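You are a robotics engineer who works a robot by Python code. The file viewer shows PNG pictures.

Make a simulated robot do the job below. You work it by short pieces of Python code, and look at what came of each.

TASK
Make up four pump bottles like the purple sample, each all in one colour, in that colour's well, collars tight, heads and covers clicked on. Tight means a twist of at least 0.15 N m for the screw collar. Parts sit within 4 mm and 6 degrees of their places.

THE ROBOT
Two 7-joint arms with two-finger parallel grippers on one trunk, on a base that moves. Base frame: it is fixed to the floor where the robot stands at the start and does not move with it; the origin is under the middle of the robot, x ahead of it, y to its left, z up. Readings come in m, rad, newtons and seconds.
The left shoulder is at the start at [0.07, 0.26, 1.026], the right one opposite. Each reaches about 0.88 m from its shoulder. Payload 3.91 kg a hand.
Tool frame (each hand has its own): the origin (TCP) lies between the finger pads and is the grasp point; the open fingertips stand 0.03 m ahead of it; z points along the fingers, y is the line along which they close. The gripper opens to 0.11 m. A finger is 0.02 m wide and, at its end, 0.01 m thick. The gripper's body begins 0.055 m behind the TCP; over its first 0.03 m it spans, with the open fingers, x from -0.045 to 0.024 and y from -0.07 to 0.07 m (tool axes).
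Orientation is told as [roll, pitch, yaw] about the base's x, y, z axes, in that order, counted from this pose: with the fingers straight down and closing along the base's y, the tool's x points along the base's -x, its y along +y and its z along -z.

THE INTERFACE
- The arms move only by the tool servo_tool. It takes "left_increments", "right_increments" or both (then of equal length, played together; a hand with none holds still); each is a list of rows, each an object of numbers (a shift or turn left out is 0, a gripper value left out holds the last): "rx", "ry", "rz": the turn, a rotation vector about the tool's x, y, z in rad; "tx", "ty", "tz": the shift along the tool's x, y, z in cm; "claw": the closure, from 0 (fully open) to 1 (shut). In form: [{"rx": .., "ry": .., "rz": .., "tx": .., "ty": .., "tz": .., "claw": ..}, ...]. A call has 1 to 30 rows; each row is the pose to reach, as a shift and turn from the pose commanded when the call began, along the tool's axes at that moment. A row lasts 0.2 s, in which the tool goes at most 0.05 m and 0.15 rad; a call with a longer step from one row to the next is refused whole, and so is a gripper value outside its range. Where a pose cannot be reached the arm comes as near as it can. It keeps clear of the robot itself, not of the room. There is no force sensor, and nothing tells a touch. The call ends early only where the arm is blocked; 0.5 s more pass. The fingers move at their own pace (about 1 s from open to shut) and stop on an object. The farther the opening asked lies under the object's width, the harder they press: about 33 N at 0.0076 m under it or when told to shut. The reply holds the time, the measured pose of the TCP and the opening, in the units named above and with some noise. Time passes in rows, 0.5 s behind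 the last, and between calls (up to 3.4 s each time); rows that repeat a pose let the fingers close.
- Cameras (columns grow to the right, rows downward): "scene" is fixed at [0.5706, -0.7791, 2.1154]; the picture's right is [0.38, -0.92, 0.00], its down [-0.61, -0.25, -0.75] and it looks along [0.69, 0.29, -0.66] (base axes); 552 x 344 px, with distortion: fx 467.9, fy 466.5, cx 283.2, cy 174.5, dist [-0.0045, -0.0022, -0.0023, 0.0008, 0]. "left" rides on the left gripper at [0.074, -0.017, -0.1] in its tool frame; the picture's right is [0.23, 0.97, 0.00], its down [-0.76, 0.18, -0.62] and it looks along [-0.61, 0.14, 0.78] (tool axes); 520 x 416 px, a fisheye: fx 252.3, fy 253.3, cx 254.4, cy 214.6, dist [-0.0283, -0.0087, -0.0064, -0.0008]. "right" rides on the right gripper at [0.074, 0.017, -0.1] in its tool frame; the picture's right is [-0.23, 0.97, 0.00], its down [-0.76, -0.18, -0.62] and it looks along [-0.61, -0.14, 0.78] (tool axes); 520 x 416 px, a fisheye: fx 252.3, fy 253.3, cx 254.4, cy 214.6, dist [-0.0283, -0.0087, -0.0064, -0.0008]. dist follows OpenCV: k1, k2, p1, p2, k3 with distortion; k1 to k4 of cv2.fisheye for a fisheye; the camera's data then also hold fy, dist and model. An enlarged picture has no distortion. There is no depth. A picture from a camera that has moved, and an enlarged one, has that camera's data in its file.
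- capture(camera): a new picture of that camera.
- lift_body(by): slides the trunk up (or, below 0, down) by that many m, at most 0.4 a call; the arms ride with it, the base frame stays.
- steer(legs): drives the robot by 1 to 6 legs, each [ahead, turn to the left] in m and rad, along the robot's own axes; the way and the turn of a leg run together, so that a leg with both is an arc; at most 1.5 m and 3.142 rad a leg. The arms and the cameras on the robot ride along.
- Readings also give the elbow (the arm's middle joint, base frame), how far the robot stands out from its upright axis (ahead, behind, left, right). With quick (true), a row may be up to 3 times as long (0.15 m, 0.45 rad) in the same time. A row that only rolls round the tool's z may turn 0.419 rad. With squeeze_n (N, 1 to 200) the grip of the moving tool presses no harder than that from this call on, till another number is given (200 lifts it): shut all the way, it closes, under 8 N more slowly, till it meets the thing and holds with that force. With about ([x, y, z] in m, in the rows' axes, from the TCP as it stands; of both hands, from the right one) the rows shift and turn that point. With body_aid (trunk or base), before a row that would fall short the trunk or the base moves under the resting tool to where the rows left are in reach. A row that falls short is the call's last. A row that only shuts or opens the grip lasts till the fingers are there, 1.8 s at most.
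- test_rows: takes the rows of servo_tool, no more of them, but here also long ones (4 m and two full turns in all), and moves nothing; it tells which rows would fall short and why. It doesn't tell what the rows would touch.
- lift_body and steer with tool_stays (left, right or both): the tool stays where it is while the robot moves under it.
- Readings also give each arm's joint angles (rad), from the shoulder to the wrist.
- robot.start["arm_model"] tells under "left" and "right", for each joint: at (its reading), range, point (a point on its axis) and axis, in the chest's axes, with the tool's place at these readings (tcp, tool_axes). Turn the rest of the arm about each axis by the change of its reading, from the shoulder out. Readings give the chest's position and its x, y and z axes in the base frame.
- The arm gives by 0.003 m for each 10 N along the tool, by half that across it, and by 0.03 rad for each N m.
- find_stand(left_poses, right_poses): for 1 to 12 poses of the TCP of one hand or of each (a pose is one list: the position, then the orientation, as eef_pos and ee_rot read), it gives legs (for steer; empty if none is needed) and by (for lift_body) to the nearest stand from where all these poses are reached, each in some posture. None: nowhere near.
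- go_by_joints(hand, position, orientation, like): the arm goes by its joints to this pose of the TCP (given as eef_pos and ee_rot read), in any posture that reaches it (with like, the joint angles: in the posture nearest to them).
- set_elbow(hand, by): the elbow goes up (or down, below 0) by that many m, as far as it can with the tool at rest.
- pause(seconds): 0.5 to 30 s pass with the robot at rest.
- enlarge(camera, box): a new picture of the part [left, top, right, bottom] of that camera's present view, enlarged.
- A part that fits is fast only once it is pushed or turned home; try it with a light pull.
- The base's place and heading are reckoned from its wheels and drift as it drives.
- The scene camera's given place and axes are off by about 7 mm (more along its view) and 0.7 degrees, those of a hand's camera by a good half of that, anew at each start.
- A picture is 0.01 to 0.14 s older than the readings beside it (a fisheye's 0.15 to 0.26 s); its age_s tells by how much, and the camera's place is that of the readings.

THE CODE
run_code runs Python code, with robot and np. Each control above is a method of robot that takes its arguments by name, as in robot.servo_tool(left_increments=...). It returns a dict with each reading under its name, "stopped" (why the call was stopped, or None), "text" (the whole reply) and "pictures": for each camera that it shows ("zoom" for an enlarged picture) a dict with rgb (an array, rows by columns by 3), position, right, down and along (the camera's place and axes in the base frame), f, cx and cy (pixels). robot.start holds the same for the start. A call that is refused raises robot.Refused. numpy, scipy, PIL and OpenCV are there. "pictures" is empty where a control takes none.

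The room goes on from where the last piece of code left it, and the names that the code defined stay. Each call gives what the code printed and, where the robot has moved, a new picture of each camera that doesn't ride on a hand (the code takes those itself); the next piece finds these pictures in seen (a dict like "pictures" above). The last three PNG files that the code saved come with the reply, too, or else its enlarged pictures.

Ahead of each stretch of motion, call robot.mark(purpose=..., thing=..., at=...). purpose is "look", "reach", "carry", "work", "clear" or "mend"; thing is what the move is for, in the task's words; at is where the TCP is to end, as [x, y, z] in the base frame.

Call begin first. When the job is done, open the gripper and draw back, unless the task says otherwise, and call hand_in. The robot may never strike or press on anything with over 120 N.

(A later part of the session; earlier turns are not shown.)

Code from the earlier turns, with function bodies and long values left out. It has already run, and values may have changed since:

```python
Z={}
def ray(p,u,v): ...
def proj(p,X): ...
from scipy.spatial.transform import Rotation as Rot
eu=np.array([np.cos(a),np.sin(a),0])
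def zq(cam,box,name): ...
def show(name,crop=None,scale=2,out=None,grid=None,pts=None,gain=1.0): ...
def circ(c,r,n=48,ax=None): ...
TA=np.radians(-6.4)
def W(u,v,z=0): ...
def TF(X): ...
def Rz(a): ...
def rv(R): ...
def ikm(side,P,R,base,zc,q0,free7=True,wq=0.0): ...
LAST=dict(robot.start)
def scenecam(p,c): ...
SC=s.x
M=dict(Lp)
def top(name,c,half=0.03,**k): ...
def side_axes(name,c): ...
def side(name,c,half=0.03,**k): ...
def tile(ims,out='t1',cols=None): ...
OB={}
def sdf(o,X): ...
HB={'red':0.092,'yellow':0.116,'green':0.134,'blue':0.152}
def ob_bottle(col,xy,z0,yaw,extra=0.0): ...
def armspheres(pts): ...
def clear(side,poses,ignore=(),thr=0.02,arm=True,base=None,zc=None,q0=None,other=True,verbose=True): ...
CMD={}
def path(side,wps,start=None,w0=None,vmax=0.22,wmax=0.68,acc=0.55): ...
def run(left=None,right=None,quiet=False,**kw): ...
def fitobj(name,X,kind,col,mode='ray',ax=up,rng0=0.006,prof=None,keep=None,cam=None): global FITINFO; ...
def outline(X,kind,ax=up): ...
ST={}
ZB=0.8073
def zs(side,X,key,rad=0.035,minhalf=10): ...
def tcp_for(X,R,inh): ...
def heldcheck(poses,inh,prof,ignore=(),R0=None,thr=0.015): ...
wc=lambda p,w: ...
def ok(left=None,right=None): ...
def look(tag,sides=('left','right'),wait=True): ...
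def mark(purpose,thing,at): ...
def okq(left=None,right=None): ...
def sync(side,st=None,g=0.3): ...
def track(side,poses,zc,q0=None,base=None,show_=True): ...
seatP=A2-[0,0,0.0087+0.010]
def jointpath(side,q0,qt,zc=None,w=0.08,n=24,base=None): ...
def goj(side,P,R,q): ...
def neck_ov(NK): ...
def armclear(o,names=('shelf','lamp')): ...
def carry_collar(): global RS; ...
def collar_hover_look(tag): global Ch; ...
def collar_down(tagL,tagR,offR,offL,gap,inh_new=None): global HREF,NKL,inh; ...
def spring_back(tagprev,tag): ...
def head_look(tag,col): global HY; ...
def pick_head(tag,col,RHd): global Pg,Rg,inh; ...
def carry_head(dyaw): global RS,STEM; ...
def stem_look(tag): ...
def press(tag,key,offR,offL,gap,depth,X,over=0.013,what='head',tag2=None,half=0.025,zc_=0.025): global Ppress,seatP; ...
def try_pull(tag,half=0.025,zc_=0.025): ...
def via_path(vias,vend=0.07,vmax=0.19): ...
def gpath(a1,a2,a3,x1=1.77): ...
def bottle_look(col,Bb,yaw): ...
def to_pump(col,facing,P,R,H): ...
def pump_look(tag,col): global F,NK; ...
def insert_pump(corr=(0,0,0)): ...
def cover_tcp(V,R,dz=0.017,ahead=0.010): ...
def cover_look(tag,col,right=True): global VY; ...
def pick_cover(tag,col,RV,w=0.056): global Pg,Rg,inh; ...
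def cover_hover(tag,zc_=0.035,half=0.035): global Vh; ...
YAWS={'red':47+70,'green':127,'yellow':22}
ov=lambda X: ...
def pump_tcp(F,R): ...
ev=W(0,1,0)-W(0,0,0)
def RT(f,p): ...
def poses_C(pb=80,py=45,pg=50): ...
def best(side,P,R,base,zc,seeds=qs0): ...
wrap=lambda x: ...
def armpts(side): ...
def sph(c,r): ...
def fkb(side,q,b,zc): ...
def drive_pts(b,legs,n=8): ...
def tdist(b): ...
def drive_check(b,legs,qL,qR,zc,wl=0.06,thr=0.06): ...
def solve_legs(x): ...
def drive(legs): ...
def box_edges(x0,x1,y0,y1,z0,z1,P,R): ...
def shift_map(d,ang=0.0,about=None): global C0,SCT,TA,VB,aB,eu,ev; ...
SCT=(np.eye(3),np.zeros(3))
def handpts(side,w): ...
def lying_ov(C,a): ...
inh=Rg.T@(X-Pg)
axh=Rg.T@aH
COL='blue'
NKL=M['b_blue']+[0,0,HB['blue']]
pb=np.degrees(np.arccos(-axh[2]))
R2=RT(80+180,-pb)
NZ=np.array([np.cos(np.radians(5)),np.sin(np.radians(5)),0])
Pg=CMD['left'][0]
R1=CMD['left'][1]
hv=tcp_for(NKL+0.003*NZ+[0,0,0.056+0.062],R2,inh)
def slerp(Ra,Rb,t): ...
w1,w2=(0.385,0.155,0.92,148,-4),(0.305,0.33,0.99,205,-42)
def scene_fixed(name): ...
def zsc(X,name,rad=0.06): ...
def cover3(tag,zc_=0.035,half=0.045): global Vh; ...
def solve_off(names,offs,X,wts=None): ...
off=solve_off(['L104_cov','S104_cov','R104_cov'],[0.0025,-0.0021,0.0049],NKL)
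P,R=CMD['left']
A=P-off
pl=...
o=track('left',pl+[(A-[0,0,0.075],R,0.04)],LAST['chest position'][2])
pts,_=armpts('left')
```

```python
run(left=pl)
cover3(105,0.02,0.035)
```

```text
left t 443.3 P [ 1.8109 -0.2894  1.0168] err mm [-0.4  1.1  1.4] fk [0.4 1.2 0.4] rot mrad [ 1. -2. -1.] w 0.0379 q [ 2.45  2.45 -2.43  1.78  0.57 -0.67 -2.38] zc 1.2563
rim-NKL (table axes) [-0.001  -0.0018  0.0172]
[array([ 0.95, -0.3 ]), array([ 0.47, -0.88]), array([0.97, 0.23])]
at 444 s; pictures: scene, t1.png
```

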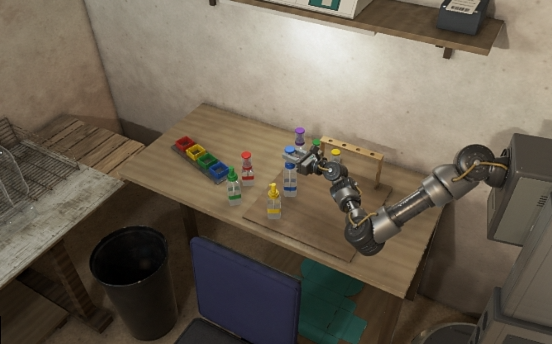

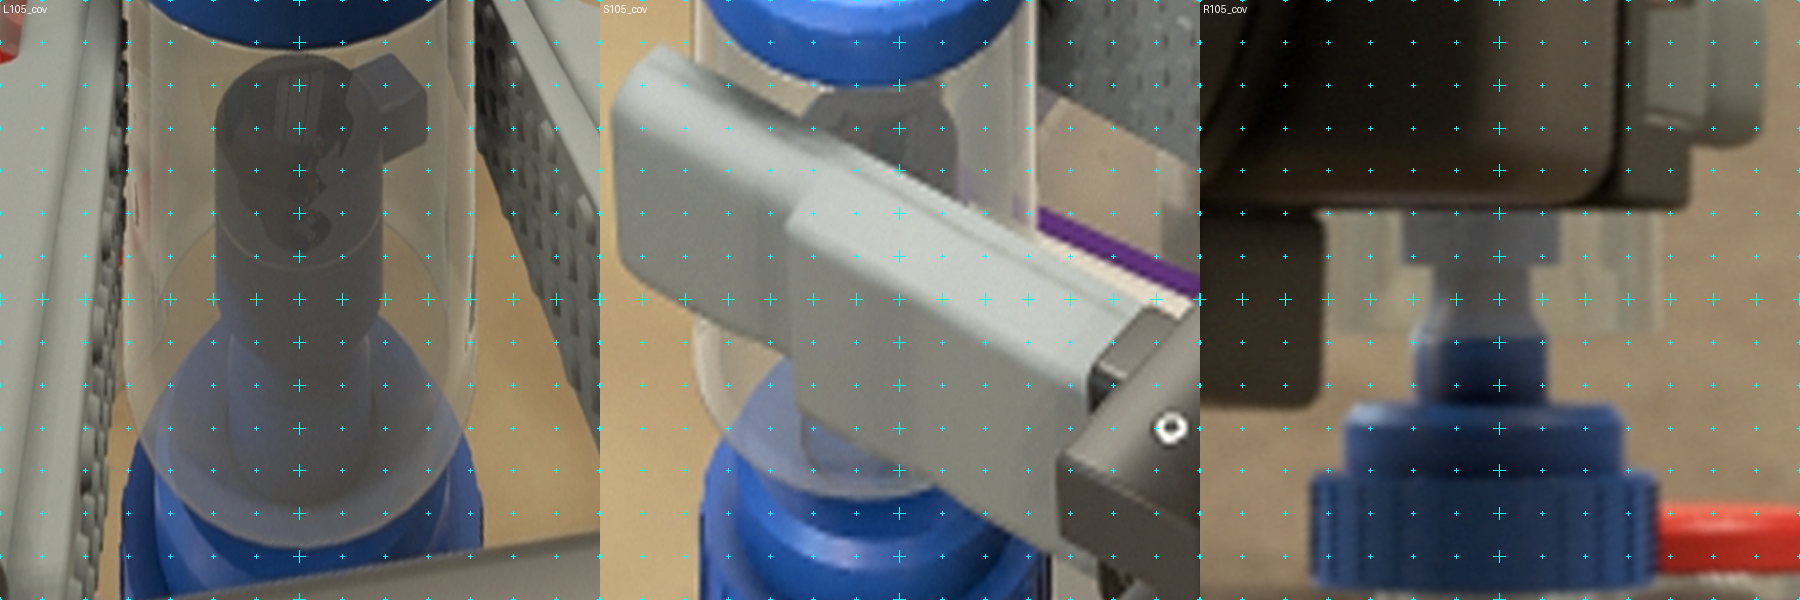

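```python
def press2(tag,off,gap,depth,force=47,what='cover',lead=0.001):
    global seatP,Ppress
    sync('left'); P,R=CMD['left']; A=P-off; seatP=A-[0,0,gap+depth]
    t=R[:,2]; over=force*(0.00015+0.00015*t[2]**2)+lead; comp=0.7*force*0.00015*abs(t[2])*np.r_[t[:2],0]
    pl=path('left',[dict(P=A-[0,0,min(0.003,gap/2)],v=0.02,b=0.0015),dict(P=seatP+[0,0,0.001],v=0.025,b=0.0),dict(P=seatP+comp-[0,0,over],v=0.015)]); ok(pl)
    mark('work','press the %s %s home'%(COL,what),seatP)
    run(left=pl,squeeze_n=200)
    look(str(tag)+'p'); Ppress=ST['L%sp'%tag][1]; print('above seat',1000*(Ppress-seatP),'over',over)
def views(tag,zc_=0.005,half=0.03,cams='LSR'):
    c=NKL+[0,0,zc_]; n=[]
    if 'L' in cams: n.append(zs('left',c,'v',half*1.5))
    if 'S' in cams: n.append(zsc(c,'S%s_v'%tag,half*1.3))
    if 'R' in cams: n.append(zs('right',c,'v',half*1.3))
    return [side(x,c,half,grid=0.005) for x in n if x]
off=solve_off(['L105_cov','S105_cov','R105_cov'],[-0.0002,-0.0012,0.00075],NKL)
press2(105,off,0.0082,0.0082)
i1=views('105p')
run(left=path('left',[dict(P=Ppress+[0,0,0.008],v=0.03)])); look(106); print('up',1000*(ST['L106'][1]-Ppress))
i2=views(106)
tile(i1+i2,'t1',cols=3)
```

```text
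off [0.5 1.5] res [ 0.1 -0.  -0. ]
left t 445.4 P [ 1.8098 -0.2926  1.0006] err mm [-1.8 -2.   9.4] fk [-0.7 -1.7 10.2] rot mrad [11. -3. -2.] w 0.0379 q [ 2.47  2.46 -2.48  1.74  0.61 -0.62 -2.39] zc 1.2586
above seat [-0.7316 -1.1168  1.8312] over 0.008087681378683209
left t 447.0 P [ 1.8089 -0.2935  1.0088] err mm [-1.9 -1.4 -0.4] fk [-2.3 -1.4 -0.6] rot mrad [-3. -1. -3.] w 0.0379 q [ 2.44  2.46 -2.45  1.78  0.59 -0.66 -2.38] zc 1.257
up [-1.1574 -1.3952  7.6865]
at 448 s; pictures: scene, t1.png
```

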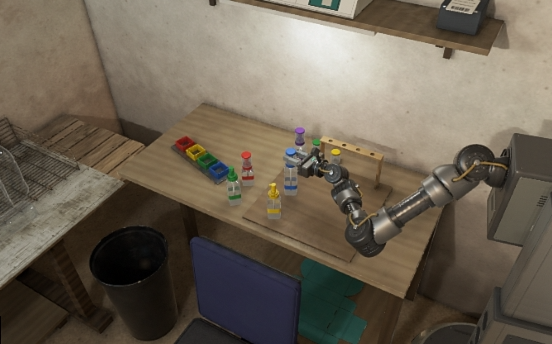

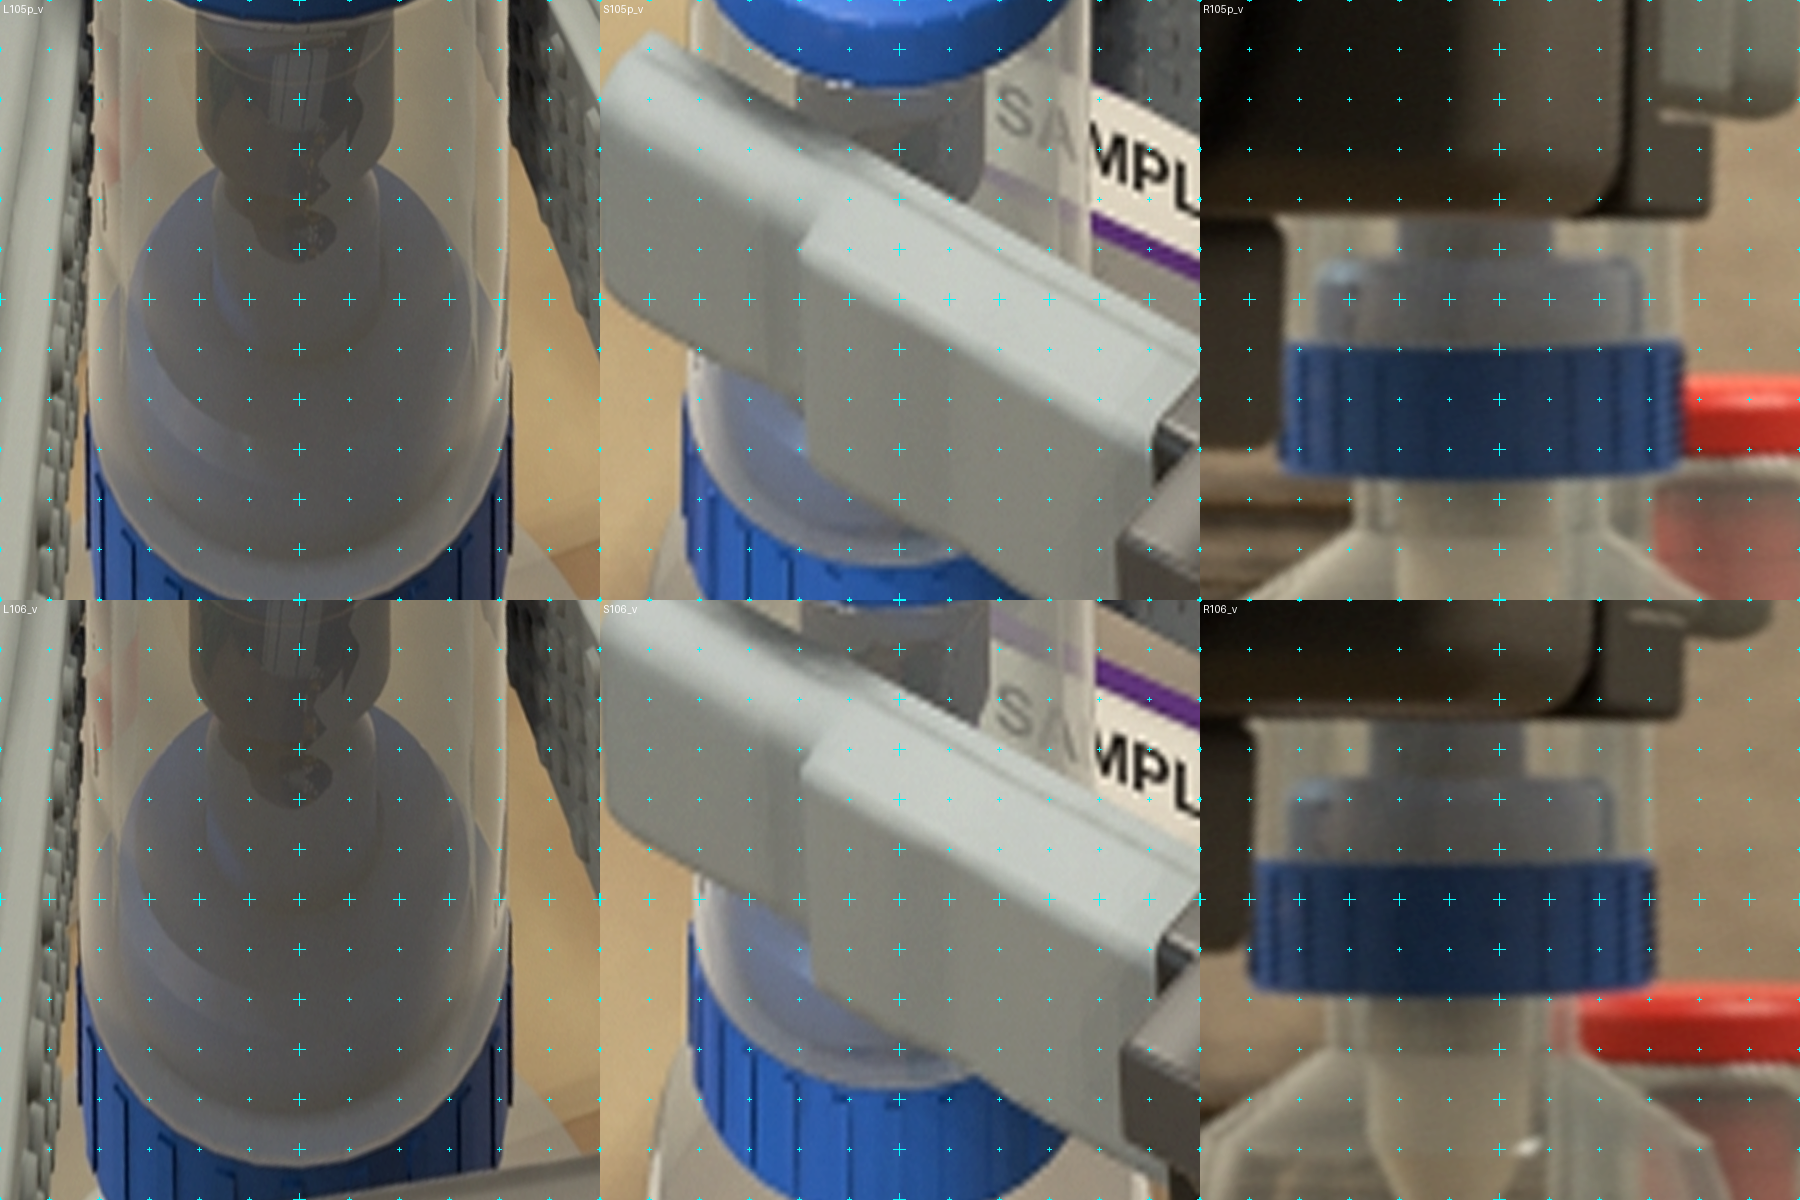

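```python
sync('left'); P,R=CMD['left']; dn=P-[0,0,0.0085]
hd=R[:,2]*[1,1,0]; hd/=np.linalg.norm(hd)
p0=path('left',[dict(P=dn,v=0.025)])+[(dn,R,0.0),(dn,R,0.062)]
bk=dn-0.065*hd+[0,0,0.03]
p1=path('left',[dict(P=dn-0.035*hd+[0,0,0.006],b=0.015,v=0.1),dict(P=bk,v=0.14)],start=(dn,R),w0=0.062); ok(p0+p1)
mark('clear','the blue bottle',bk)
run(left=p0,quiet=True); run(left=p1)
M['b_blue']=M['b_blue']+[-0.001,-0.001,0]; ob_bottle('blue',M['b_blue'][:2],ZB,np.radians(YAWS['blue']),0.058)
M['v_yellow']=W(0.528,0.477,0.8525); M['v_green']=W(0.553,0.581,0.8525)
for k in ('yellow','green'): OB['v_'+k]=('cyl',M['v_'+k]-[0,0,0.028],np.array([0.02,0.028]),0)
zc=LAST['chest position'][2]; bC=np.array(LAST['robot x, y, heading']); qn=np.array(LAST['left_joint angles'])
for py in (35,45):
    R3=RT(272,-py); G=cover_tcp(M['v_yellow'],R3); pre=G-0.045*R3[:,2]+[0,0,0.012]+0.007*eu; top_=pre+[0,0,0.13]
    for seed in (qn,np.array([1.6,1.3,-1.9,1.5,-0.6,-0.3,-1.5]),np.array([1.0,1.4,-1.3,1.5,-0.6,-0.3,-1.5])):
        qT,m,pts=ikm('left',top_,R3,bC,zc,seed,wq=0.15); print(py,round(m,2),np.round(qT,2),'elbow',np.round(TF(pts[3]),2))
        o=track('left',[(top_+t*(pre-top_),R3,0.056) for t in np.linspace(0,1,6)]+[(G,R3,0.056)],zc,q0=qT); armclear(o,('plank','wall','shelf','lamp'))
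    clear('left',[(top_+t*(pre-top_),R3,0.056) for t in np.linspace(0,1,12)]+[(G,R3,0.054)],arm=False,thr=0.04,other=False)
```

```text
left t 449.8 P [ 1.7905 -0.3556  1.0312] err mm [-0.6  0.2  0.9] fk [-1.1  0.5 -0. ] rot mrad [-3. -0. -0.] w 0.0617 q [ 2.29  2.48 -2.52  2.03  0.84 -0.77 -2.51] zc 1.2575
35 -1.24 [ 3.55  2.42 -2.88  1.6   0.05 -1.82 -2.24] elbow [0.28 0.2  1.01]
zc 1.2575 min margin -1.24 at 0 [ 3.55  2.42 -2.88  1.6   0.05 -1.82 -2.24] end [ 3.45  2.47 -2.92  1.21 -0.12 -1.37 -1.97] j7 range [-2.24 -1.89]
{'plank': np.float64(-0.048), 'wall': np.float64(0.039), 'shelf': np.float64(0.253), 'lamp': np.float64(0.231)}
35 0.16 [ 1.96  1.07 -2.29  1.32 -1.31 -0.34  0.09] elbow [0.32 0.28 1.31]
zc 1.2575 min margin 0.16 at 0 [ 1.96  1.07 -2.29  1.32 -1.3  -0.34  0.09] end [ 1.34  1.01 -1.99  0.98 -0.94 -0.39 -0.07] j7 range [-0.07  0.09]
{'plank': np.float64(0.022), 'wall': np.float64(0.002), 'shelf': np.float64(0.094), 'lamp': np.float64(0.082)}
35 0.16 [ 1.95  1.07 -2.28  1.32 -1.31 -0.34  0.09] elbow [0.32 0.28 1.31]
zc 1.2575 min margin 0.16 at 0 [ 1.96  1.07 -2.29  1.32 -1.3  -0.34  0.09] end [ 1.34  1.01 -1.99  0.98 -0.94 -0.39 -0.07] j7 range [-0.07  0.09]
{'plank': np.float64(0.022), 'wall': np.float64(0.002), 'shelf': np.float64(0.094), 'lamp': np.float64(0.082)}
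left n 13 margin (9, 0) j7  near: {'finger-v_yellow': (0.007, 12), 'finger-board': (0.012, 12), 'finger-table': (0.015, 12), 'body-plank': (0.017, 10), 'body-wall': (0.026, 0), 'finger-plank': (0.026, 5), 'flange-plank': (0.026, 12), 'finger-post1': (0.026, 12), 'cam-plank': (0.028, 12), 'cam-post1': (0.031, 12), 'finger-wall': (0.038, 11), 'flange-wall': (0.039, 11), 'body-v_yellow': (0.04, 12)}
45 -0.99 [ 3.49  2.38 -2.92  1.64 -0.25 -1.75 -1.88] elbow [0.26 0.21 1.02]
zc 1.2575 min margin -1.03 at 5 [ 3.39  2.38 -3.03  1.44 -0.35 -1.5  -1.6 ] end [ 3.45  2.57 -3.    1.21  0.56 -1.21 -2.54] j7 range [-2.54 -1.57]
{'plank': np.float64(-0.063), 'wall': np.float64(0.04), 'shelf': np.float64(0.275), 'lamp': np.float64(0.255)}
45 0.13 [ 1.92  1.04 -2.32  1.42 -1.34 -0.53  0.26] elbow [0.33 0.27 1.31]
zc 1.2575 min margin 0.13 at 0 [ 1.92  1.03 -2.32  1.42 -1.34 -0.52  0.26] end [ 1.31  0.99 -2.    1.04 -0.94 -0.61  0.01] j7 range [0.01 0.26]
{'plank': np.float64(0.017), 'wall': np.float64(-0.007), 'shelf': np.float64(0.095), 'lamp': np.float64(0.083)}
45 0.12 [ 1.91  1.04 -2.32  1.42 -1.34 -0.53  0.26] elbow [0.33 0.27 1.31]
zc 1.2575 min margin 0.13 at 0 [ 1.92  1.03 -2.32  1.42 -1.34 -0.52  0.26] end [ 1.31  0.99 -2.    1.04 -0.94 -0.61  0.01] j7 range [0.01 0.26]
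{'plank': np.float64(0.017), 'wall': np.float64(-0.007), 'shelf': np.float64(0.095), 'lamp': np.float64(0.083)}
left n 13 margin (9, 0) j7  near: {'finger-v_yellow': (0.007, 12), 'finger-board': (0.013, 12), 'finger-table': (0.016, 12), 'body-plank': (0.018, 9), 'finger-plank': (0.026, 5), 'body-wall': (0.026, 11), 'finger-post1': (0.026, 12), 'flange-plank': (0.029, 12), 'cam-plank': (0.029, 12), 'finger-wall': (0.037, 0), 'flange-wall': (0.038, 11), 'body-v_yellow': (0.039, 12)}
at 450 s; pictures: scene
```

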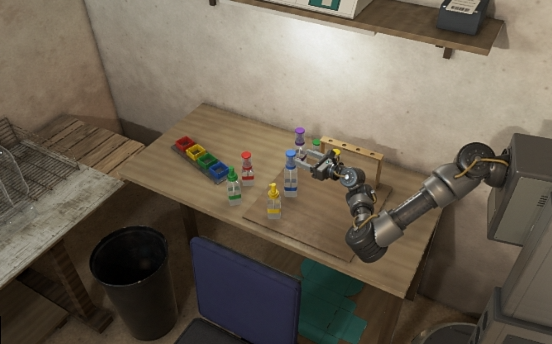

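```python
look(107,wait=False)
b=zs('right',W(0.53,0.42,0.88),'gap',0.17)
L=lambda A,B:np.array([A+(B-A)*t for t in np.linspace(0,1,12)])
pk=OB['plank']; pe=[pk[1]+Rz(pk[3])@(pk[2]*[sx,sy,1]) for sx,sy in ((1,-1),(1,1),(-1,1),(-1,-1),(1,-1))]
ovs=[L(W(0.615,0.1,0.797),W(0.615,0.9,0.797)),np.array(pe),circ(M['v_yellow'],0.02),circ(M['v_green'],0.02),L(pe[0],pe[0]-[0,0,0.16]),L(pe[1],pe[1]-[0,0,0.16])]
show(b,scale=2.2,out='t1',pts=ovs); print([np.round(TF(x),3) for x in pe],TF(Z[b]['position']))
```

```text
[array([0.459, 0.253, 0.967]), array([0.467, 0.517, 0.967]), array([0.433, 0.518, 0.967]), array([0.425, 0.254, 0.967]), array([0.459, 0.253, 0.967])] [ 0.4646 -0.3288  1.0074]
at 450 s; pictures: t1.png
```

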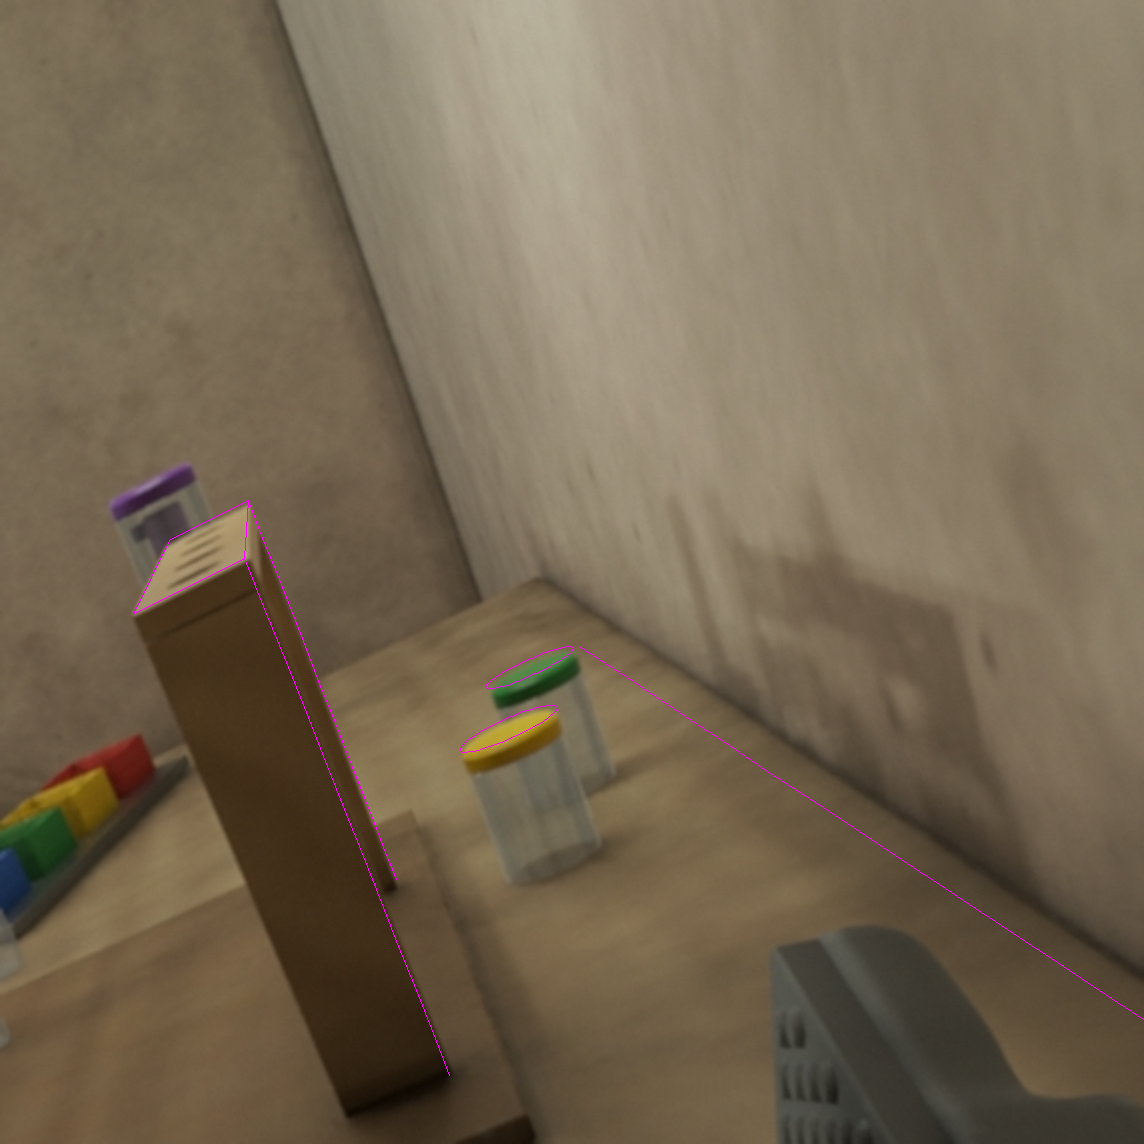

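```python
for px in [(540,577),(700,682),(900,815),(1140,975)]:
    o_,d_=ray(Z[b],px[0]/2.2,px[1]/2.2); X=o_+d_*(0.797-o_[2])/d_[2]; print(np.round(TF(X),3))
R3=RT(270,-32); G=cover_tcp(M['v_yellow'],R3); pre=G-0.04*R3[:,2]+[0,0,0.012]+0.007*eu; top_=pre+[0,0,0.135]
qT,m,pts=ikm('left',top_,R3,bC,zc,np.array([1.6,1.3,-1.9,1.5,-0.6,-0.3,-1.5]),wq=0.15); print(round(m,2),np.round(qT,2),np.round(TF(top_),3))
jp=jointpath('left',qn,qT,w=0.06); clear('left',jp,arm=False,thr=0.05); print(np.round([TF(p[0]) for p in jp[1::2]],2))
```

```text
[0.644 1.23  0.797]
[0.635 0.669 0.797]
[0.629 0.346 0.797]
[0.625 0.147 0.797]
0.18 [ 1.97  1.1  -2.27  1.28 -1.29 -0.29 -0.01] [0.535 0.451 1.025]
arm near {('j5', 'wall'): (np.float64(0.01), 23)}
left n 24 margin (9, 0) j7  near: {'finger-n_blue': (0.011, 1), 'finger-plank': (0.018, 15), 'finger-post1': (0.026, 15), 'body-wall': (0.03, 23), 'body-plank': (0.032, 13), 'finger-wall': (0.038, 23), 'finger-sample_top': (0.039, 9), 'flange-wall': (0.043, 23)}
[[0.28 0.49 1.04]
 [0.33 0.5  1.04]
 [0.38 0.51 1.04]
 [0.42 0.51 1.04]
 [0.45 0.51 1.03]
 [0.47 0.51 1.02]
 [0.49 0.5  1.01]
 [0.51 0.5  1.  ]
 [0.52 0.49 1.  ]
 [0.53 0.48 1.  ]
 [0.53 0.47 1.01]
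 [0.54 0.45 1.02]]
at 450 s; pictures: none, as the robot has not moved
```

```python
OB['wall']=('box',W(0.729,0.4,1.2),np.array([0.1,1.5,1.2]),TA-np.radians(1.0))
P,R=CMD['left']; upP=P+[0,0,0.04]-0.015*ev
qu,_,_=ikm('left',upP,R,bC,zc,qn,wq=0.7)
pre=G-0.04*R3[:,2]+[0,0,0.012]+0.012*eu; top_=pre+[0,0,0.155]
qT,m,pts=ikm('left',top_,R3,bC,zc,np.array([1.6,1.3,-1.9,1.5,-0.6,-0.3,-1.5]),wq=0.15); print(round(m,2),np.round(qT,2),np.round(TF(top_),3))
jp=jointpath('left',qu,qT,w=0.06); clear('left',jp,arm=False,thr=0.06)
near=min(min(sdf(OB[n],np.vstack(list(handpts('left',0.06).values()))@R_.T+P_).min() for n in ('plank','n_blue','sample_top','wall')) for P_,R_,_ in jp); print(near); assert near>0.025
mark('reach','the yellow cover',G)
run(left=path('left',[dict(P=upP,w=0.058,v=0.14)]),quiet=True)
goj('left',top_,R3,qT)
look(108); print(TF(np.array(LAST['left_elbow'])))
a=zs('left',M['v_yellow'],'vy',0.05); X,e,q=fitobj(a,M['v_yellow'],'v','yellow','z'); print(np.round(TF(X),4),e,q,FITINFO['scale'])
c=zs('left',M['v_green'],'vg',0.05)
if c: Xg,e,q=fitobj(c,M['v_green'],'v','green','z'); print(np.round(TF(Xg),4),e,q,FITINFO['scale'])
tile([show('L108_all',scale=1.5,pts=ovs[1:]),show('R108_all',scale=1.5)],'t1')
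```

```text
0.15 [ 2.02  1.07 -2.3   1.27 -1.31 -0.26 -0.01] [0.54  0.451 1.045]
arm near {('j5', 'wall'): (np.float64(0.013), 23)}
left n 24 margin (9, 0) j7  near: {'body-wall': (0.034, 23), 'finger-wall': (0.04, 20), 'finger-plank': (0.043, 14), 'flange-wall': (0.046, 23), 'body-plank': (0.047, 14), 'finger-post1': (0.05, 15), 'finger-n_blue': (0.055, 1)}
0.03356472073984426
goj 454.3 [0.4 0.8 2. ] [-0.  2.  2.] [ 2.02  1.08 -2.28  1.28 -1.33 -0.27 -0.02]
[0.314  0.277  1.3226]
[0.5289 0.4756 0.8525] 0.06 1.0 0.999560040478331
[0.555  0.5786 0.8525] 0.14 0.87 0.9863839007834052
at 455 s; pictures: scene, t1.png
```

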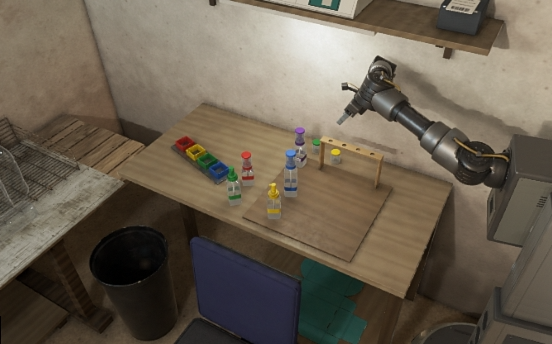

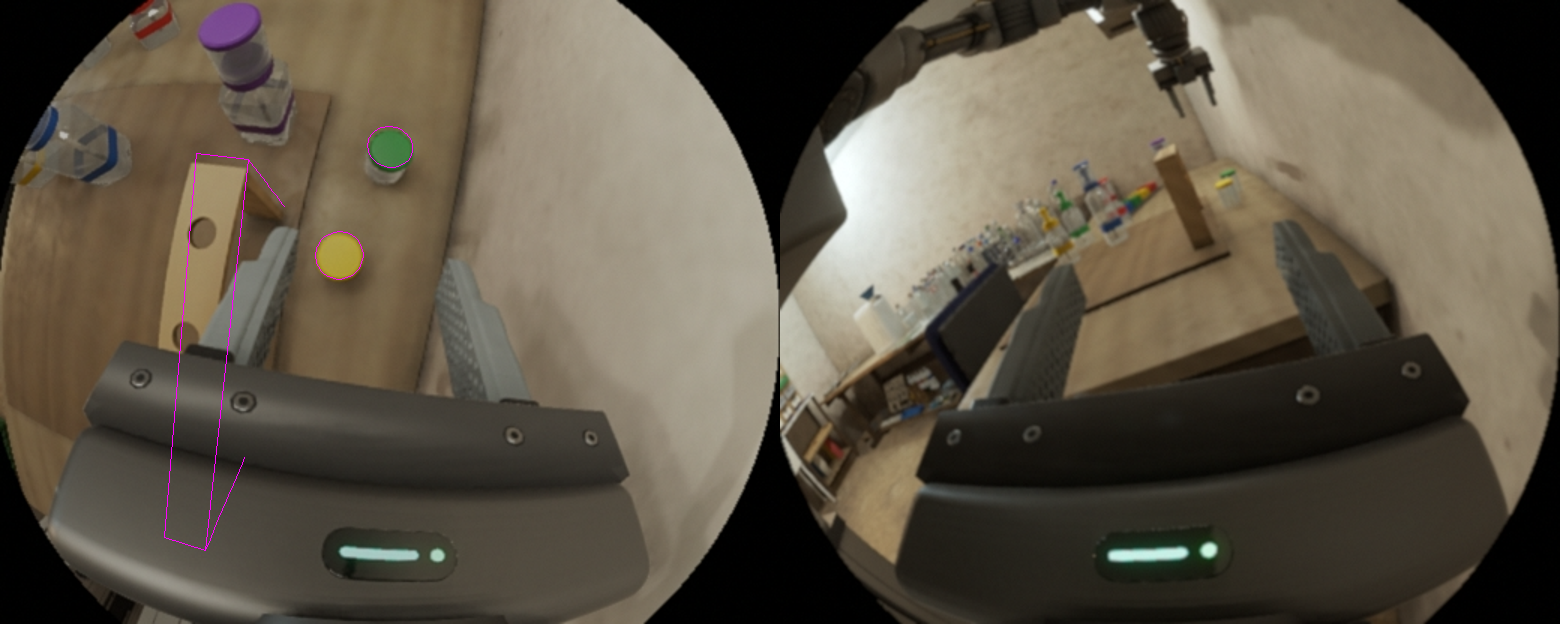

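```python
M['v_yellow']=X+[0,0,0.001]; M['v_green']=Xg; VY=M['v_yellow'].copy(); COL='yellow'
G=cover_tcp(VY,R3); pre=G-0.036*R3[:,2]+[0,0,0.012]+0.005*eu
sync('left')
pl=path('left',[dict(P=pre+[0,0,0.035]+0.007*eu,b=0.02,v=0.14),dict(P=pre,v=0.08)],vmax=0.14)
o=track('left',pl+[(G,R3,0.054)],zc); armclear(o,('plank','wall')); clear('left',pl+[(G,R3,0.054)],arm=False,thr=0.03,other=False); ok(pl)
run(left=pl)
look(109); pts,_=armpts('left'); print({n:round(min(sdf(OB[n],c[None])[0]-r for c,r in armspheres(pts)),3) for n in ('plank','wall')})
a=zs('left',VY,'vy',0.05); X,e,q=fitobj(a,VY,'v','yellow','z'); print(np.round(TF(X),4),e,q,FITINFO['scale'])
b=zs('right',VY,'vy',0.05); X2,e,q=fitobj(b,X,'v','yellow','ray'); print('right',np.round(TF(X2),4),e,q)
b2=zs('right',VY+[0,0,0.13],'gap',0.22)
tile([top(a,X,0.04,grid=0.01,over=outline(X,'v')),show(b2,scale=600/520)],'t1')
```

```text
zc 1.2575 min margin 0.17 at 0 [ 1.99  1.07 -2.28  1.26 -1.3  -0.27 -0.01] end [ 1.35  1.03 -1.97  0.98 -0.93 -0.34 -0.14] j7 range [-0.14 -0.01]
{'plank': np.float64(0.022), 'wall': np.float64(0.012)}
left n 9 margin (9, 0) j7  near: {'finger-v_yellow': (0.006, 8), 'finger-board': (0.014, 8), 'body-plank': (0.015, 7), 'finger-table': (0.016, 8), 'flange-plank': (0.024, 8), 'finger-plank': (0.027, 6), 'finger-post1': (0.028, 8), 'cam-plank': (0.029, 8)}
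left t 457.0 P [ 2.0852 -0.4085  0.8862] err mm [-2.2 -1.4 -1.3] fk [-2.8 -1.3 -1. ] rot mrad [-0.  1. -0.] w 0.0585 q [ 1.53  1.07 -2.11  1.17 -1.02 -0.36 -0.01] zc 1.2586
{'plank': np.float64(0.051), 'wall': np.float64(0.024)}
[0.5283 0.4755 0.8535] 0.07 1.0 0.9898155123711563
right [0.5276 0.4755 0.8535] 0.11 1.0
at 458 s; pictures: scene, t1.png
```

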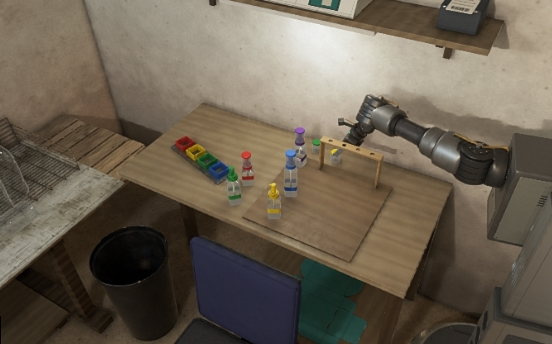

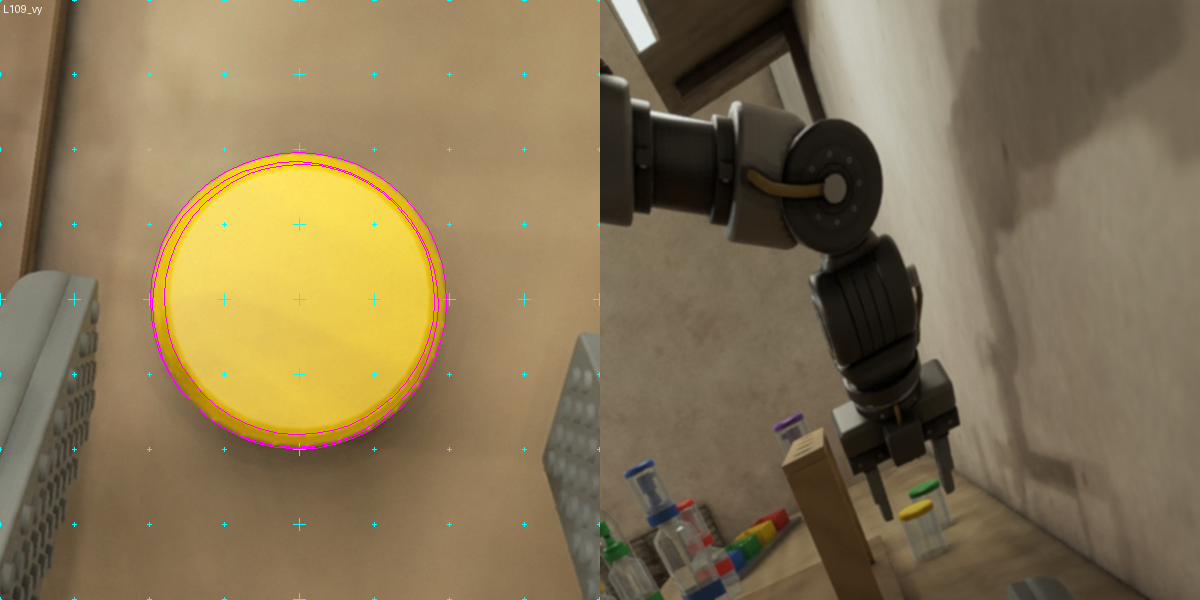

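```python
VY=X; sync('left'); G=cover_tcp(VY,R3)
pl=path('left',[dict(P=G-0.016*R3[:,2]+[0,0,0.003]+0.001*eu,R=R3,b=0.008),dict(P=G+0.001*eu,w=0.054,v=0.06)],vmax=0.1); ok(pl)
run(left=pl+[pl[-1]]+[(pl[-1][0],R3,0.0)],squeeze_n=200)
assert 0.036<LAST['left_width']<0.042
look(110,wait=False); a=zs('left',VY,'vy',0.05); X,e,q=fitobj(a,VY,'v','yellow','z'); Pg,Rg=ST['L110'][1:]; inh=Rg.T@(X-Pg); print('inh',inh,e,q,FITINFO['scale']); OB.pop('v_yellow',None)
b=zs('right',VY-[0,0,0.02],'vy',0.06)
tile([side(b,VY-[0,0,0.02],0.05,grid=0.005,over=outline(X,'v')+[circ(X-[0,0,0.056],0.02)])],'t1')
NKL=M['b_yellow']+[0,0,HB['yellow']]; NK=NKL.copy(); NZ=np.array([np.cos(np.radians(108)+TA),np.sin(np.radians(108)+TA),0])
sync('left'); Rc=CMD['left'][1]
for dyaw in (10,0,-15):
    RS=Rz(np.radians(dyaw))@Rc; hv=tcp_for(NKL+0.003*NZ+[0,0,0.056+0.062],RS,inh)
    pl=path('left',[dict(P=Pg+[0,0,0.04]+0.008*eu,v=0.1,b=0.02),dict(P=np.r_[Pg[:2],1.05]+0.012*eu-0.02*ev,v=0.16,b=0.035),dict(P=W(0.26,0.42,1.06),R=Rz(np.radians(dyaw*0.7))@Rc,b=0.1),dict(P=hv+[0,0,0.015]-0.05*ev,R=RS,b=0.035),dict(P=hv,v=0.06)],vmax=0.2)
    o=track('left',pl,zc); armclear(o,('plank','wall','shelf','lamp','n_blue')); clear('left',wc(pl,0.04),thr=0.035,arm=False)
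    heldcheck(pl,inh,[(-0.056,0.02),(-0.03,0.02),(0,0.02)],R0=Rg,ignore=('table','board'),thr=0.04); print(len(pl),okq(pl))
```

```text
left t 459.7 P [ 2.085  -0.3863  0.8458] err mm [0.1 1.4 0.8] fk [-0.5  1.1  1.1] rot mrad [ 1. -1.  1.] w 0.0385 q [ 1.41  1.02 -2.11  1.   -0.89 -0.29 -0.08] zc 1.2586
inh [ 0.0072 -0.0004 -0.004 ] 0.15 0.98 0.9903647800749581
zc 1.2575 min margin -0.20 at 10 [ 2.55  1.47 -2.53  1.73 -1.64 -0.47  0.12] end [ 0.64  2.09 -1.45  1.54 -0.66 -0.1  -0.32] j7 range [-0.32  0.27]
{'plank': np.float64(0.032), 'wall': np.float64(0.014), 'shelf': np.float64(0.093), 'lamp': np.float64(0.08), 'n_blue': np.float64(0.165)}
left n 22 margin (9, 0) j7  near: {'body-plank': (0.013, 0), 'flange-plank': (0.027, 0), 'finger-table': (0.03, 0), 'finger-board': (0.03, 0), 'cam-plank': (0.032, 0), 'body-wall': (0.033, 5), 'finger-n_yellow': (0.034, 21)}
held near: {'plank': (0.037, 8), 'n_yellow': (0.016, 21)}
22 left hand would fall short: row 10, 11, 12, 13, 14, 15, 16, 17, 18, 19, 20, 21, 22 (row 10: joint 3, 5 at its end (1 is at the shoulder); short by 0.0
zc 1.2575 min margin -0.22 at 10 [ 2.55  1.51 -2.47  1.74 -1.65 -0.5   0.04] end [ 0.77  2.12 -1.53  1.54 -0.59 -0.07 -0.55] j7 range [-0.55  0.14]
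{'plank': np.float64(0.032), 'wall': np.float64(0.014), 'shelf': np.float64(0.093), 'lamp': np.float64(0.08), 'n_blue': np.float64(0.175)}
left n 22 margin (9, 0) j7  near: {'body-plank': (0.013, 0), 'flange-plank': (0.027, 0), 'finger-table': (0.03, 0), 'finger-board': (0.03, 0), 'cam-plank': (0.032, 0), 'body-wall': (0.033, 5), 'finger-n_yellow': (0.034, 21)}
held near: {'plank': (0.037, 8), 'n_yellow': (0.016, 21)}
22 left hand would fall short: row 10, 11, 12, 13, 14, 15, 16, 17, 18, 19, 20, 21, 22 (row 10: joint 3, 5 at its end (1 is at the shoulder); short by 0.0
zc 1.2575 min margin -0.22 at 10 [ 1.96  1.58 -1.82  1.77 -1.65 -0.53 -0.1 ] end [ 0.88  2.16 -1.62  1.52 -0.49  0.04 -0.86] j7 range [-0.86 -0.01]
{'plank': np.float64(0.032), 'wall': np.float64(0.014), 'shelf': np.float64(0.093), 'lamp': np.float64(0.08), 'n_blue': np.float64(0.189)}
left n 22 margin (9, 0) j7  near: {'body-plank': (0.013, 0), 'flange-plank': (0.027, 0), 'finger-table': (0.03, 0), 'finger-board': (0.03, 0), 'cam-plank': (0.032, 0), 'body-wall': (0.033, 5), 'finger-n_yellow': (0.034, 21)}
held near: {'plank': (0.037, 8), 'n_yellow': (0.016, 21)}
22 left hand would fall short: row 11, 12, 13, 14, 15, 16, 17, 18, 19, 20 (row 11: joint 6 at its end (1 is at the shoulder); short by 0.031 m and 0.017
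at 460 s; pictures: scene, t1.png
```

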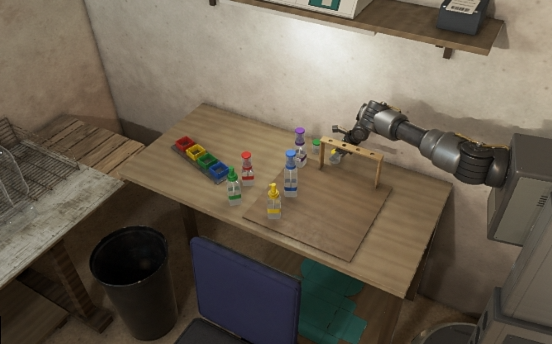

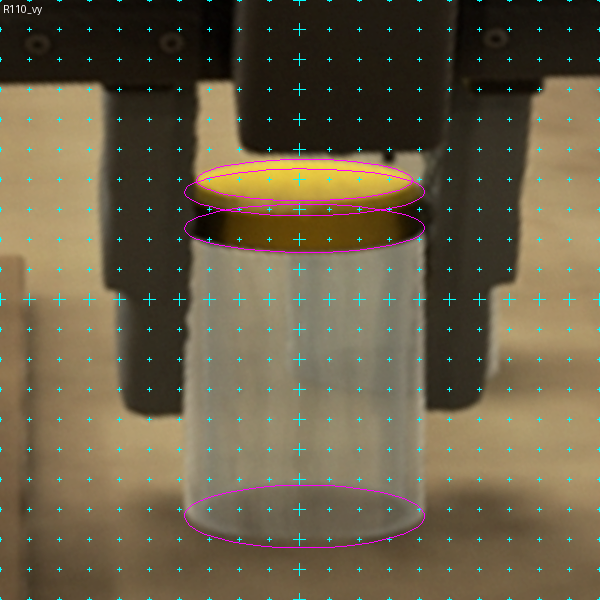

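```python
for dyaw,pm,zm,pt in [(10,55,1.04,40),(10,62,1.05,45),(0,55,1.04,40),(10,50,1.0,40)]:
    RS=Rz(np.radians(dyaw))@Rc; hv=tcp_for(NKL+0.003*NZ+[0,0,0.056+0.062],RS,inh)
    pl=path('left',[dict(P=Pg+[0,0,0.04]+0.008*eu,v=0.1,b=0.02),dict(P=np.r_[Pg[:2],1.055]+0.012*eu-0.02*ev,R=RT(270,-pt),v=0.16,b=0.035),dict(P=W(0.39,0.44,1.06),R=RT(270,-pm),b=0.05),dict(P=W(0.2,0.45,zm),R=RT(270+dyaw,-pm),b=0.07),dict(P=hv+[0,0,0.012]-0.035*ev,R=RS,b=0.025),dict(P=hv,v=0.06)],vmax=0.2)
    o=track('left',pl,zc); armclear(o,('plank','wall','shelf','lamp','n_blue')); clear('left',wc(pl,0.04),thr=0.035,arm=False)
    heldcheck(pl,inh,[(-0.056,0.02),(-0.03,0.02),(0,0.02)],R0=Rg,ignore=('table','board'),thr=0.04); print(len(pl),okq(pl))
```

```text
zc 1.2575 min margin -0.33 at 11 [ 2.48  1.45 -2.66  1.94 -1.73 -0.88  0.45] end [ 0.41  2.11 -1.43  1.56 -0.48 -0.04 -0.21] j7 range [-0.21  0.62]
{'plank': np.float64(0.032), 'wall': np.float64(0.01), 'shelf': np.float64(0.086), 'lamp': np.float64(0.079), 'n_blue': np.float64(0.165)}
left n 22 margin (9, 0) j7  near: {'body-plank': (0.012, 0), 'flange-plank': (0.026, 0), 'finger-table': (0.029, 0), 'finger-board': (0.03, 0), 'cam-plank': (0.032, 0), 'body-wall': (0.033, 6), 'finger-n_yellow': (0.034, 21)}
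held near: {'plank': (0.04, 9), 'n_yellow': (0.016, 21)}
22 OK
zc 1.2575 min margin -2.51 at 15 [ 2.42  1.45 -3.05  2.   -1.99 -1.    1.15] end [ 0.85  2.08 -1.47  1.52 -0.8  -0.15 -0.42] j7 range [-0.42  1.15]
{'plank': np.float64(0.032), 'wall': np.float64(0.008), 'shelf': np.float64(0.09), 'lamp': np.float64(0.079), 'n_blue': np.float64(0.165)}
left n 22 margin (9, 0) j7  near: {'body-plank': (0.013, 0), 'flange-plank': (0.027, 0), 'finger-table': (0.029, 0), 'finger-board': (0.03, 0), 'cam-plank': (0.032, 0), 'body-wall': (0.033, 5), 'finger-n_yellow': (0.034, 21)}
held near: {'n_yellow': (0.016, 21)}
22 OK
zc 1.2575 min margin -0.35 at 11 [ 2.48  1.49 -2.64  1.94 -1.73 -0.9   0.41] end [ 0.43  2.13 -1.52  1.57 -0.32 -0.01 -0.37] j7 range [-0.37  0.5 ]
{'plank': np.float64(0.032), 'wall': np.float64(0.01), 'shelf': np.float64(0.089), 'lamp': np.float64(0.079), 'n_blue': np.float64(0.175)}
left n 22 margin (9, 0) j7  near: {'body-plank': (0.012, 0), 'flange-plank': (0.026, 0), 'finger-table': (0.029, 0), 'finger-board': (0.03, 0), 'cam-plank': (0.032, 0), 'body-wall': (0.033, 6), 'finger-n_yellow': (0.034, 21)}
held near: {'plank': (0.04, 9), 'n_yellow': (0.016, 21)}
22 OK
zc 1.2575 min margin -0.34 at 11 [ 2.47  1.53 -2.54  1.91 -1.73 -0.83  0.33] end [ 0.33  2.11 -1.43  1.56 -0.42 -0.03 -0.17] j7 range [-0.17  0.48]
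{'plank': np.float64(0.032), 'wall': np.float64(0.011), 'shelf': np.float64(0.09), 'lamp': np.float64(0.079), 'n_blue': np.float64(0.165)}
left n 22 margin (9, 0) j7  near: {'body-plank': (0.012, 0), 'flange-plank': (0.026, 0), 'finger-table': (0.029, 0), 'finger-board': (0.03, 0), 'cam-plank': (0.032, 0), 'body-wall': (0.033, 6), 'finger-n_yellow': (0.034, 21)}
held near: {'plank': (0.04, 9), 'n_yellow': (0.016, 21)}
22 OK
at 460 s; pictures: scene
```

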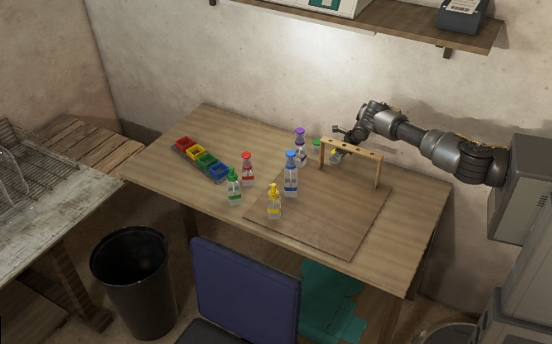

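```python
mark('carry','the yellow cover',tcp_for(NKL+[0,0,0.058],RS,inh))
run(left=pl)
print('elbow',TF(np.array(LAST['left_elbow'])))
cover3(111)
```

```text
left t 467.3 P [ 1.6824 -0.2614  1.0288] err mm [ 1.2 -2.3 -3.3] fk [ 0.3 -1.7 -3.5] rot mrad [-1.  1. -5.] w 0.0385 q [ 0.2   0.81  1.71  1.5  -0.97 -1.82 -2.43] zc 1.2563
elbow [0.1793 0.2253 1.0213]
rim-NKL (table axes) [0.0001 0.001  0.0591]
[array([-0.3 , -0.95]), array([ 0.51, -0.86]), array([0.93, 0.37])]
at 468 s; pictures: scene, t1.png
```

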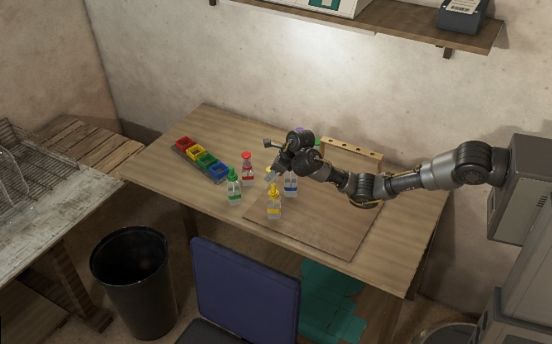

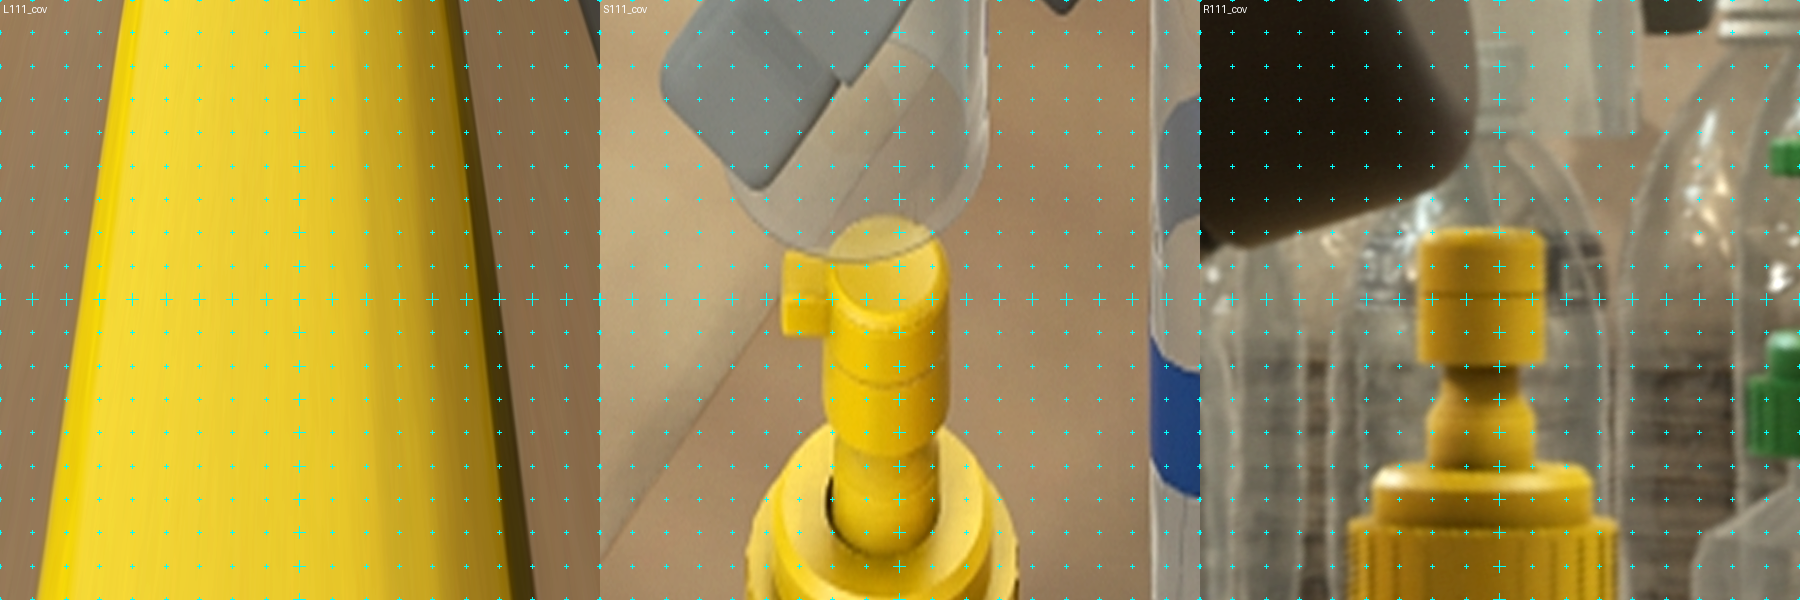

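```python
off=solve_off(['S111_cov','R111_cov'],[-0.0041,0.0038],NKL)
NZ=np.array([np.cos(np.radians(115)+TA),np.sin(np.radians(115)+TA),0])
sync('left'); P,R=CMD['left']; A=P-off
pl=path('left',[dict(P=A+0.003*NZ-[0,0,0.005],v=0.04,b=0.003),dict(P=A+0.003*NZ-[0,0,0.028],v=0.05,b=0.004),dict(P=A+0.0008*NZ-[0,0,0.037],v=0.04,b=0.002),dict(P=A+0.0008*NZ-[0,0,0.041],v=0.03)])
ok(pl+[(A-[0,0,0.06],R,0.0),(A-[0,0,0.075],R,0.0)])
o=track('left',pl+[(A-[0,0,0.075],R,0.04)],LAST['chest position'][2]); armclear(o,('table','board','n_blue','b_blue','plank','chair'))
pts,_=armpts('left'); cl={n:round(min(sdf(OB[n],(c-[0,0,0.06])[None])[0]-r for c,r in armspheres(pts)),3) for n in ('board','n_blue','b_blue','plank')}; print(cl); assert min(cl.values())>0.02
run(left=pl)
def cover2(tag,zc_=0.02,half=0.035):
    look(tag); P,R=ST['L%s'%tag][1:]; Vh=P+R@inh; print('rim-NKL (table axes)',np.round(TF(Vh)-TF(NKL)-[0,0,0.056],4),'elbow',np.round(TF(np.array(LAST['left_elbow'])),2))
    c=NKL+[0,0,zc_]; b=zs('right',c,'cov',half*1.3); s=zsc(c,'S%s_cov'%tag,half*1.3)
    tile([side(n,c,half,grid=0.005) for n in (s,b) if n],'t1')
cover2(112)
b=zs('right',W(0.53,0.42,0.88),'gap',0.17); show(b,scale=1.2,out='t0',pts=ovs[1:])
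```

```text
off [2.4 5.6] res [0. 0.]
zc 1.2563 min margin 0.21 at 0 [ 0.16  0.77  1.66  1.54 -0.75 -1.79 -2.57] end [ 0.02  0.64  1.57  1.52 -0.45 -1.61 -2.7 ] j7 range [-2.73 -2.57]
{'table': np.float64(0.098), 'board': np.float64(0.092), 'n_blue': np.float64(0.116), 'b_blue': np.float64(0.157), 'plank': np.float64(0.186), 'chair': np.float64(0.219)}
{'board': np.float64(0.079), 'n_blue': np.float64(0.122), 'b_blue': np.float64(0.162), 'plank': np.float64(0.176)}
left t 469.3 P [ 1.6792 -0.2647  0.9884] err mm [-0.2  1.3  0.1] fk [-0.   1.1  0.1] rot mrad [-1. -1. -2.] w 0.0385 q [ 0.1   0.74  1.71  1.48 -0.96 -1.71 -2.37] zc 1.2563
rim-NKL (table axes) [-0.0021 -0.0032  0.0187] elbow [0.16 0.21 1.  ]
at 470 s; pictures: scene, t1.png, t0.png
```

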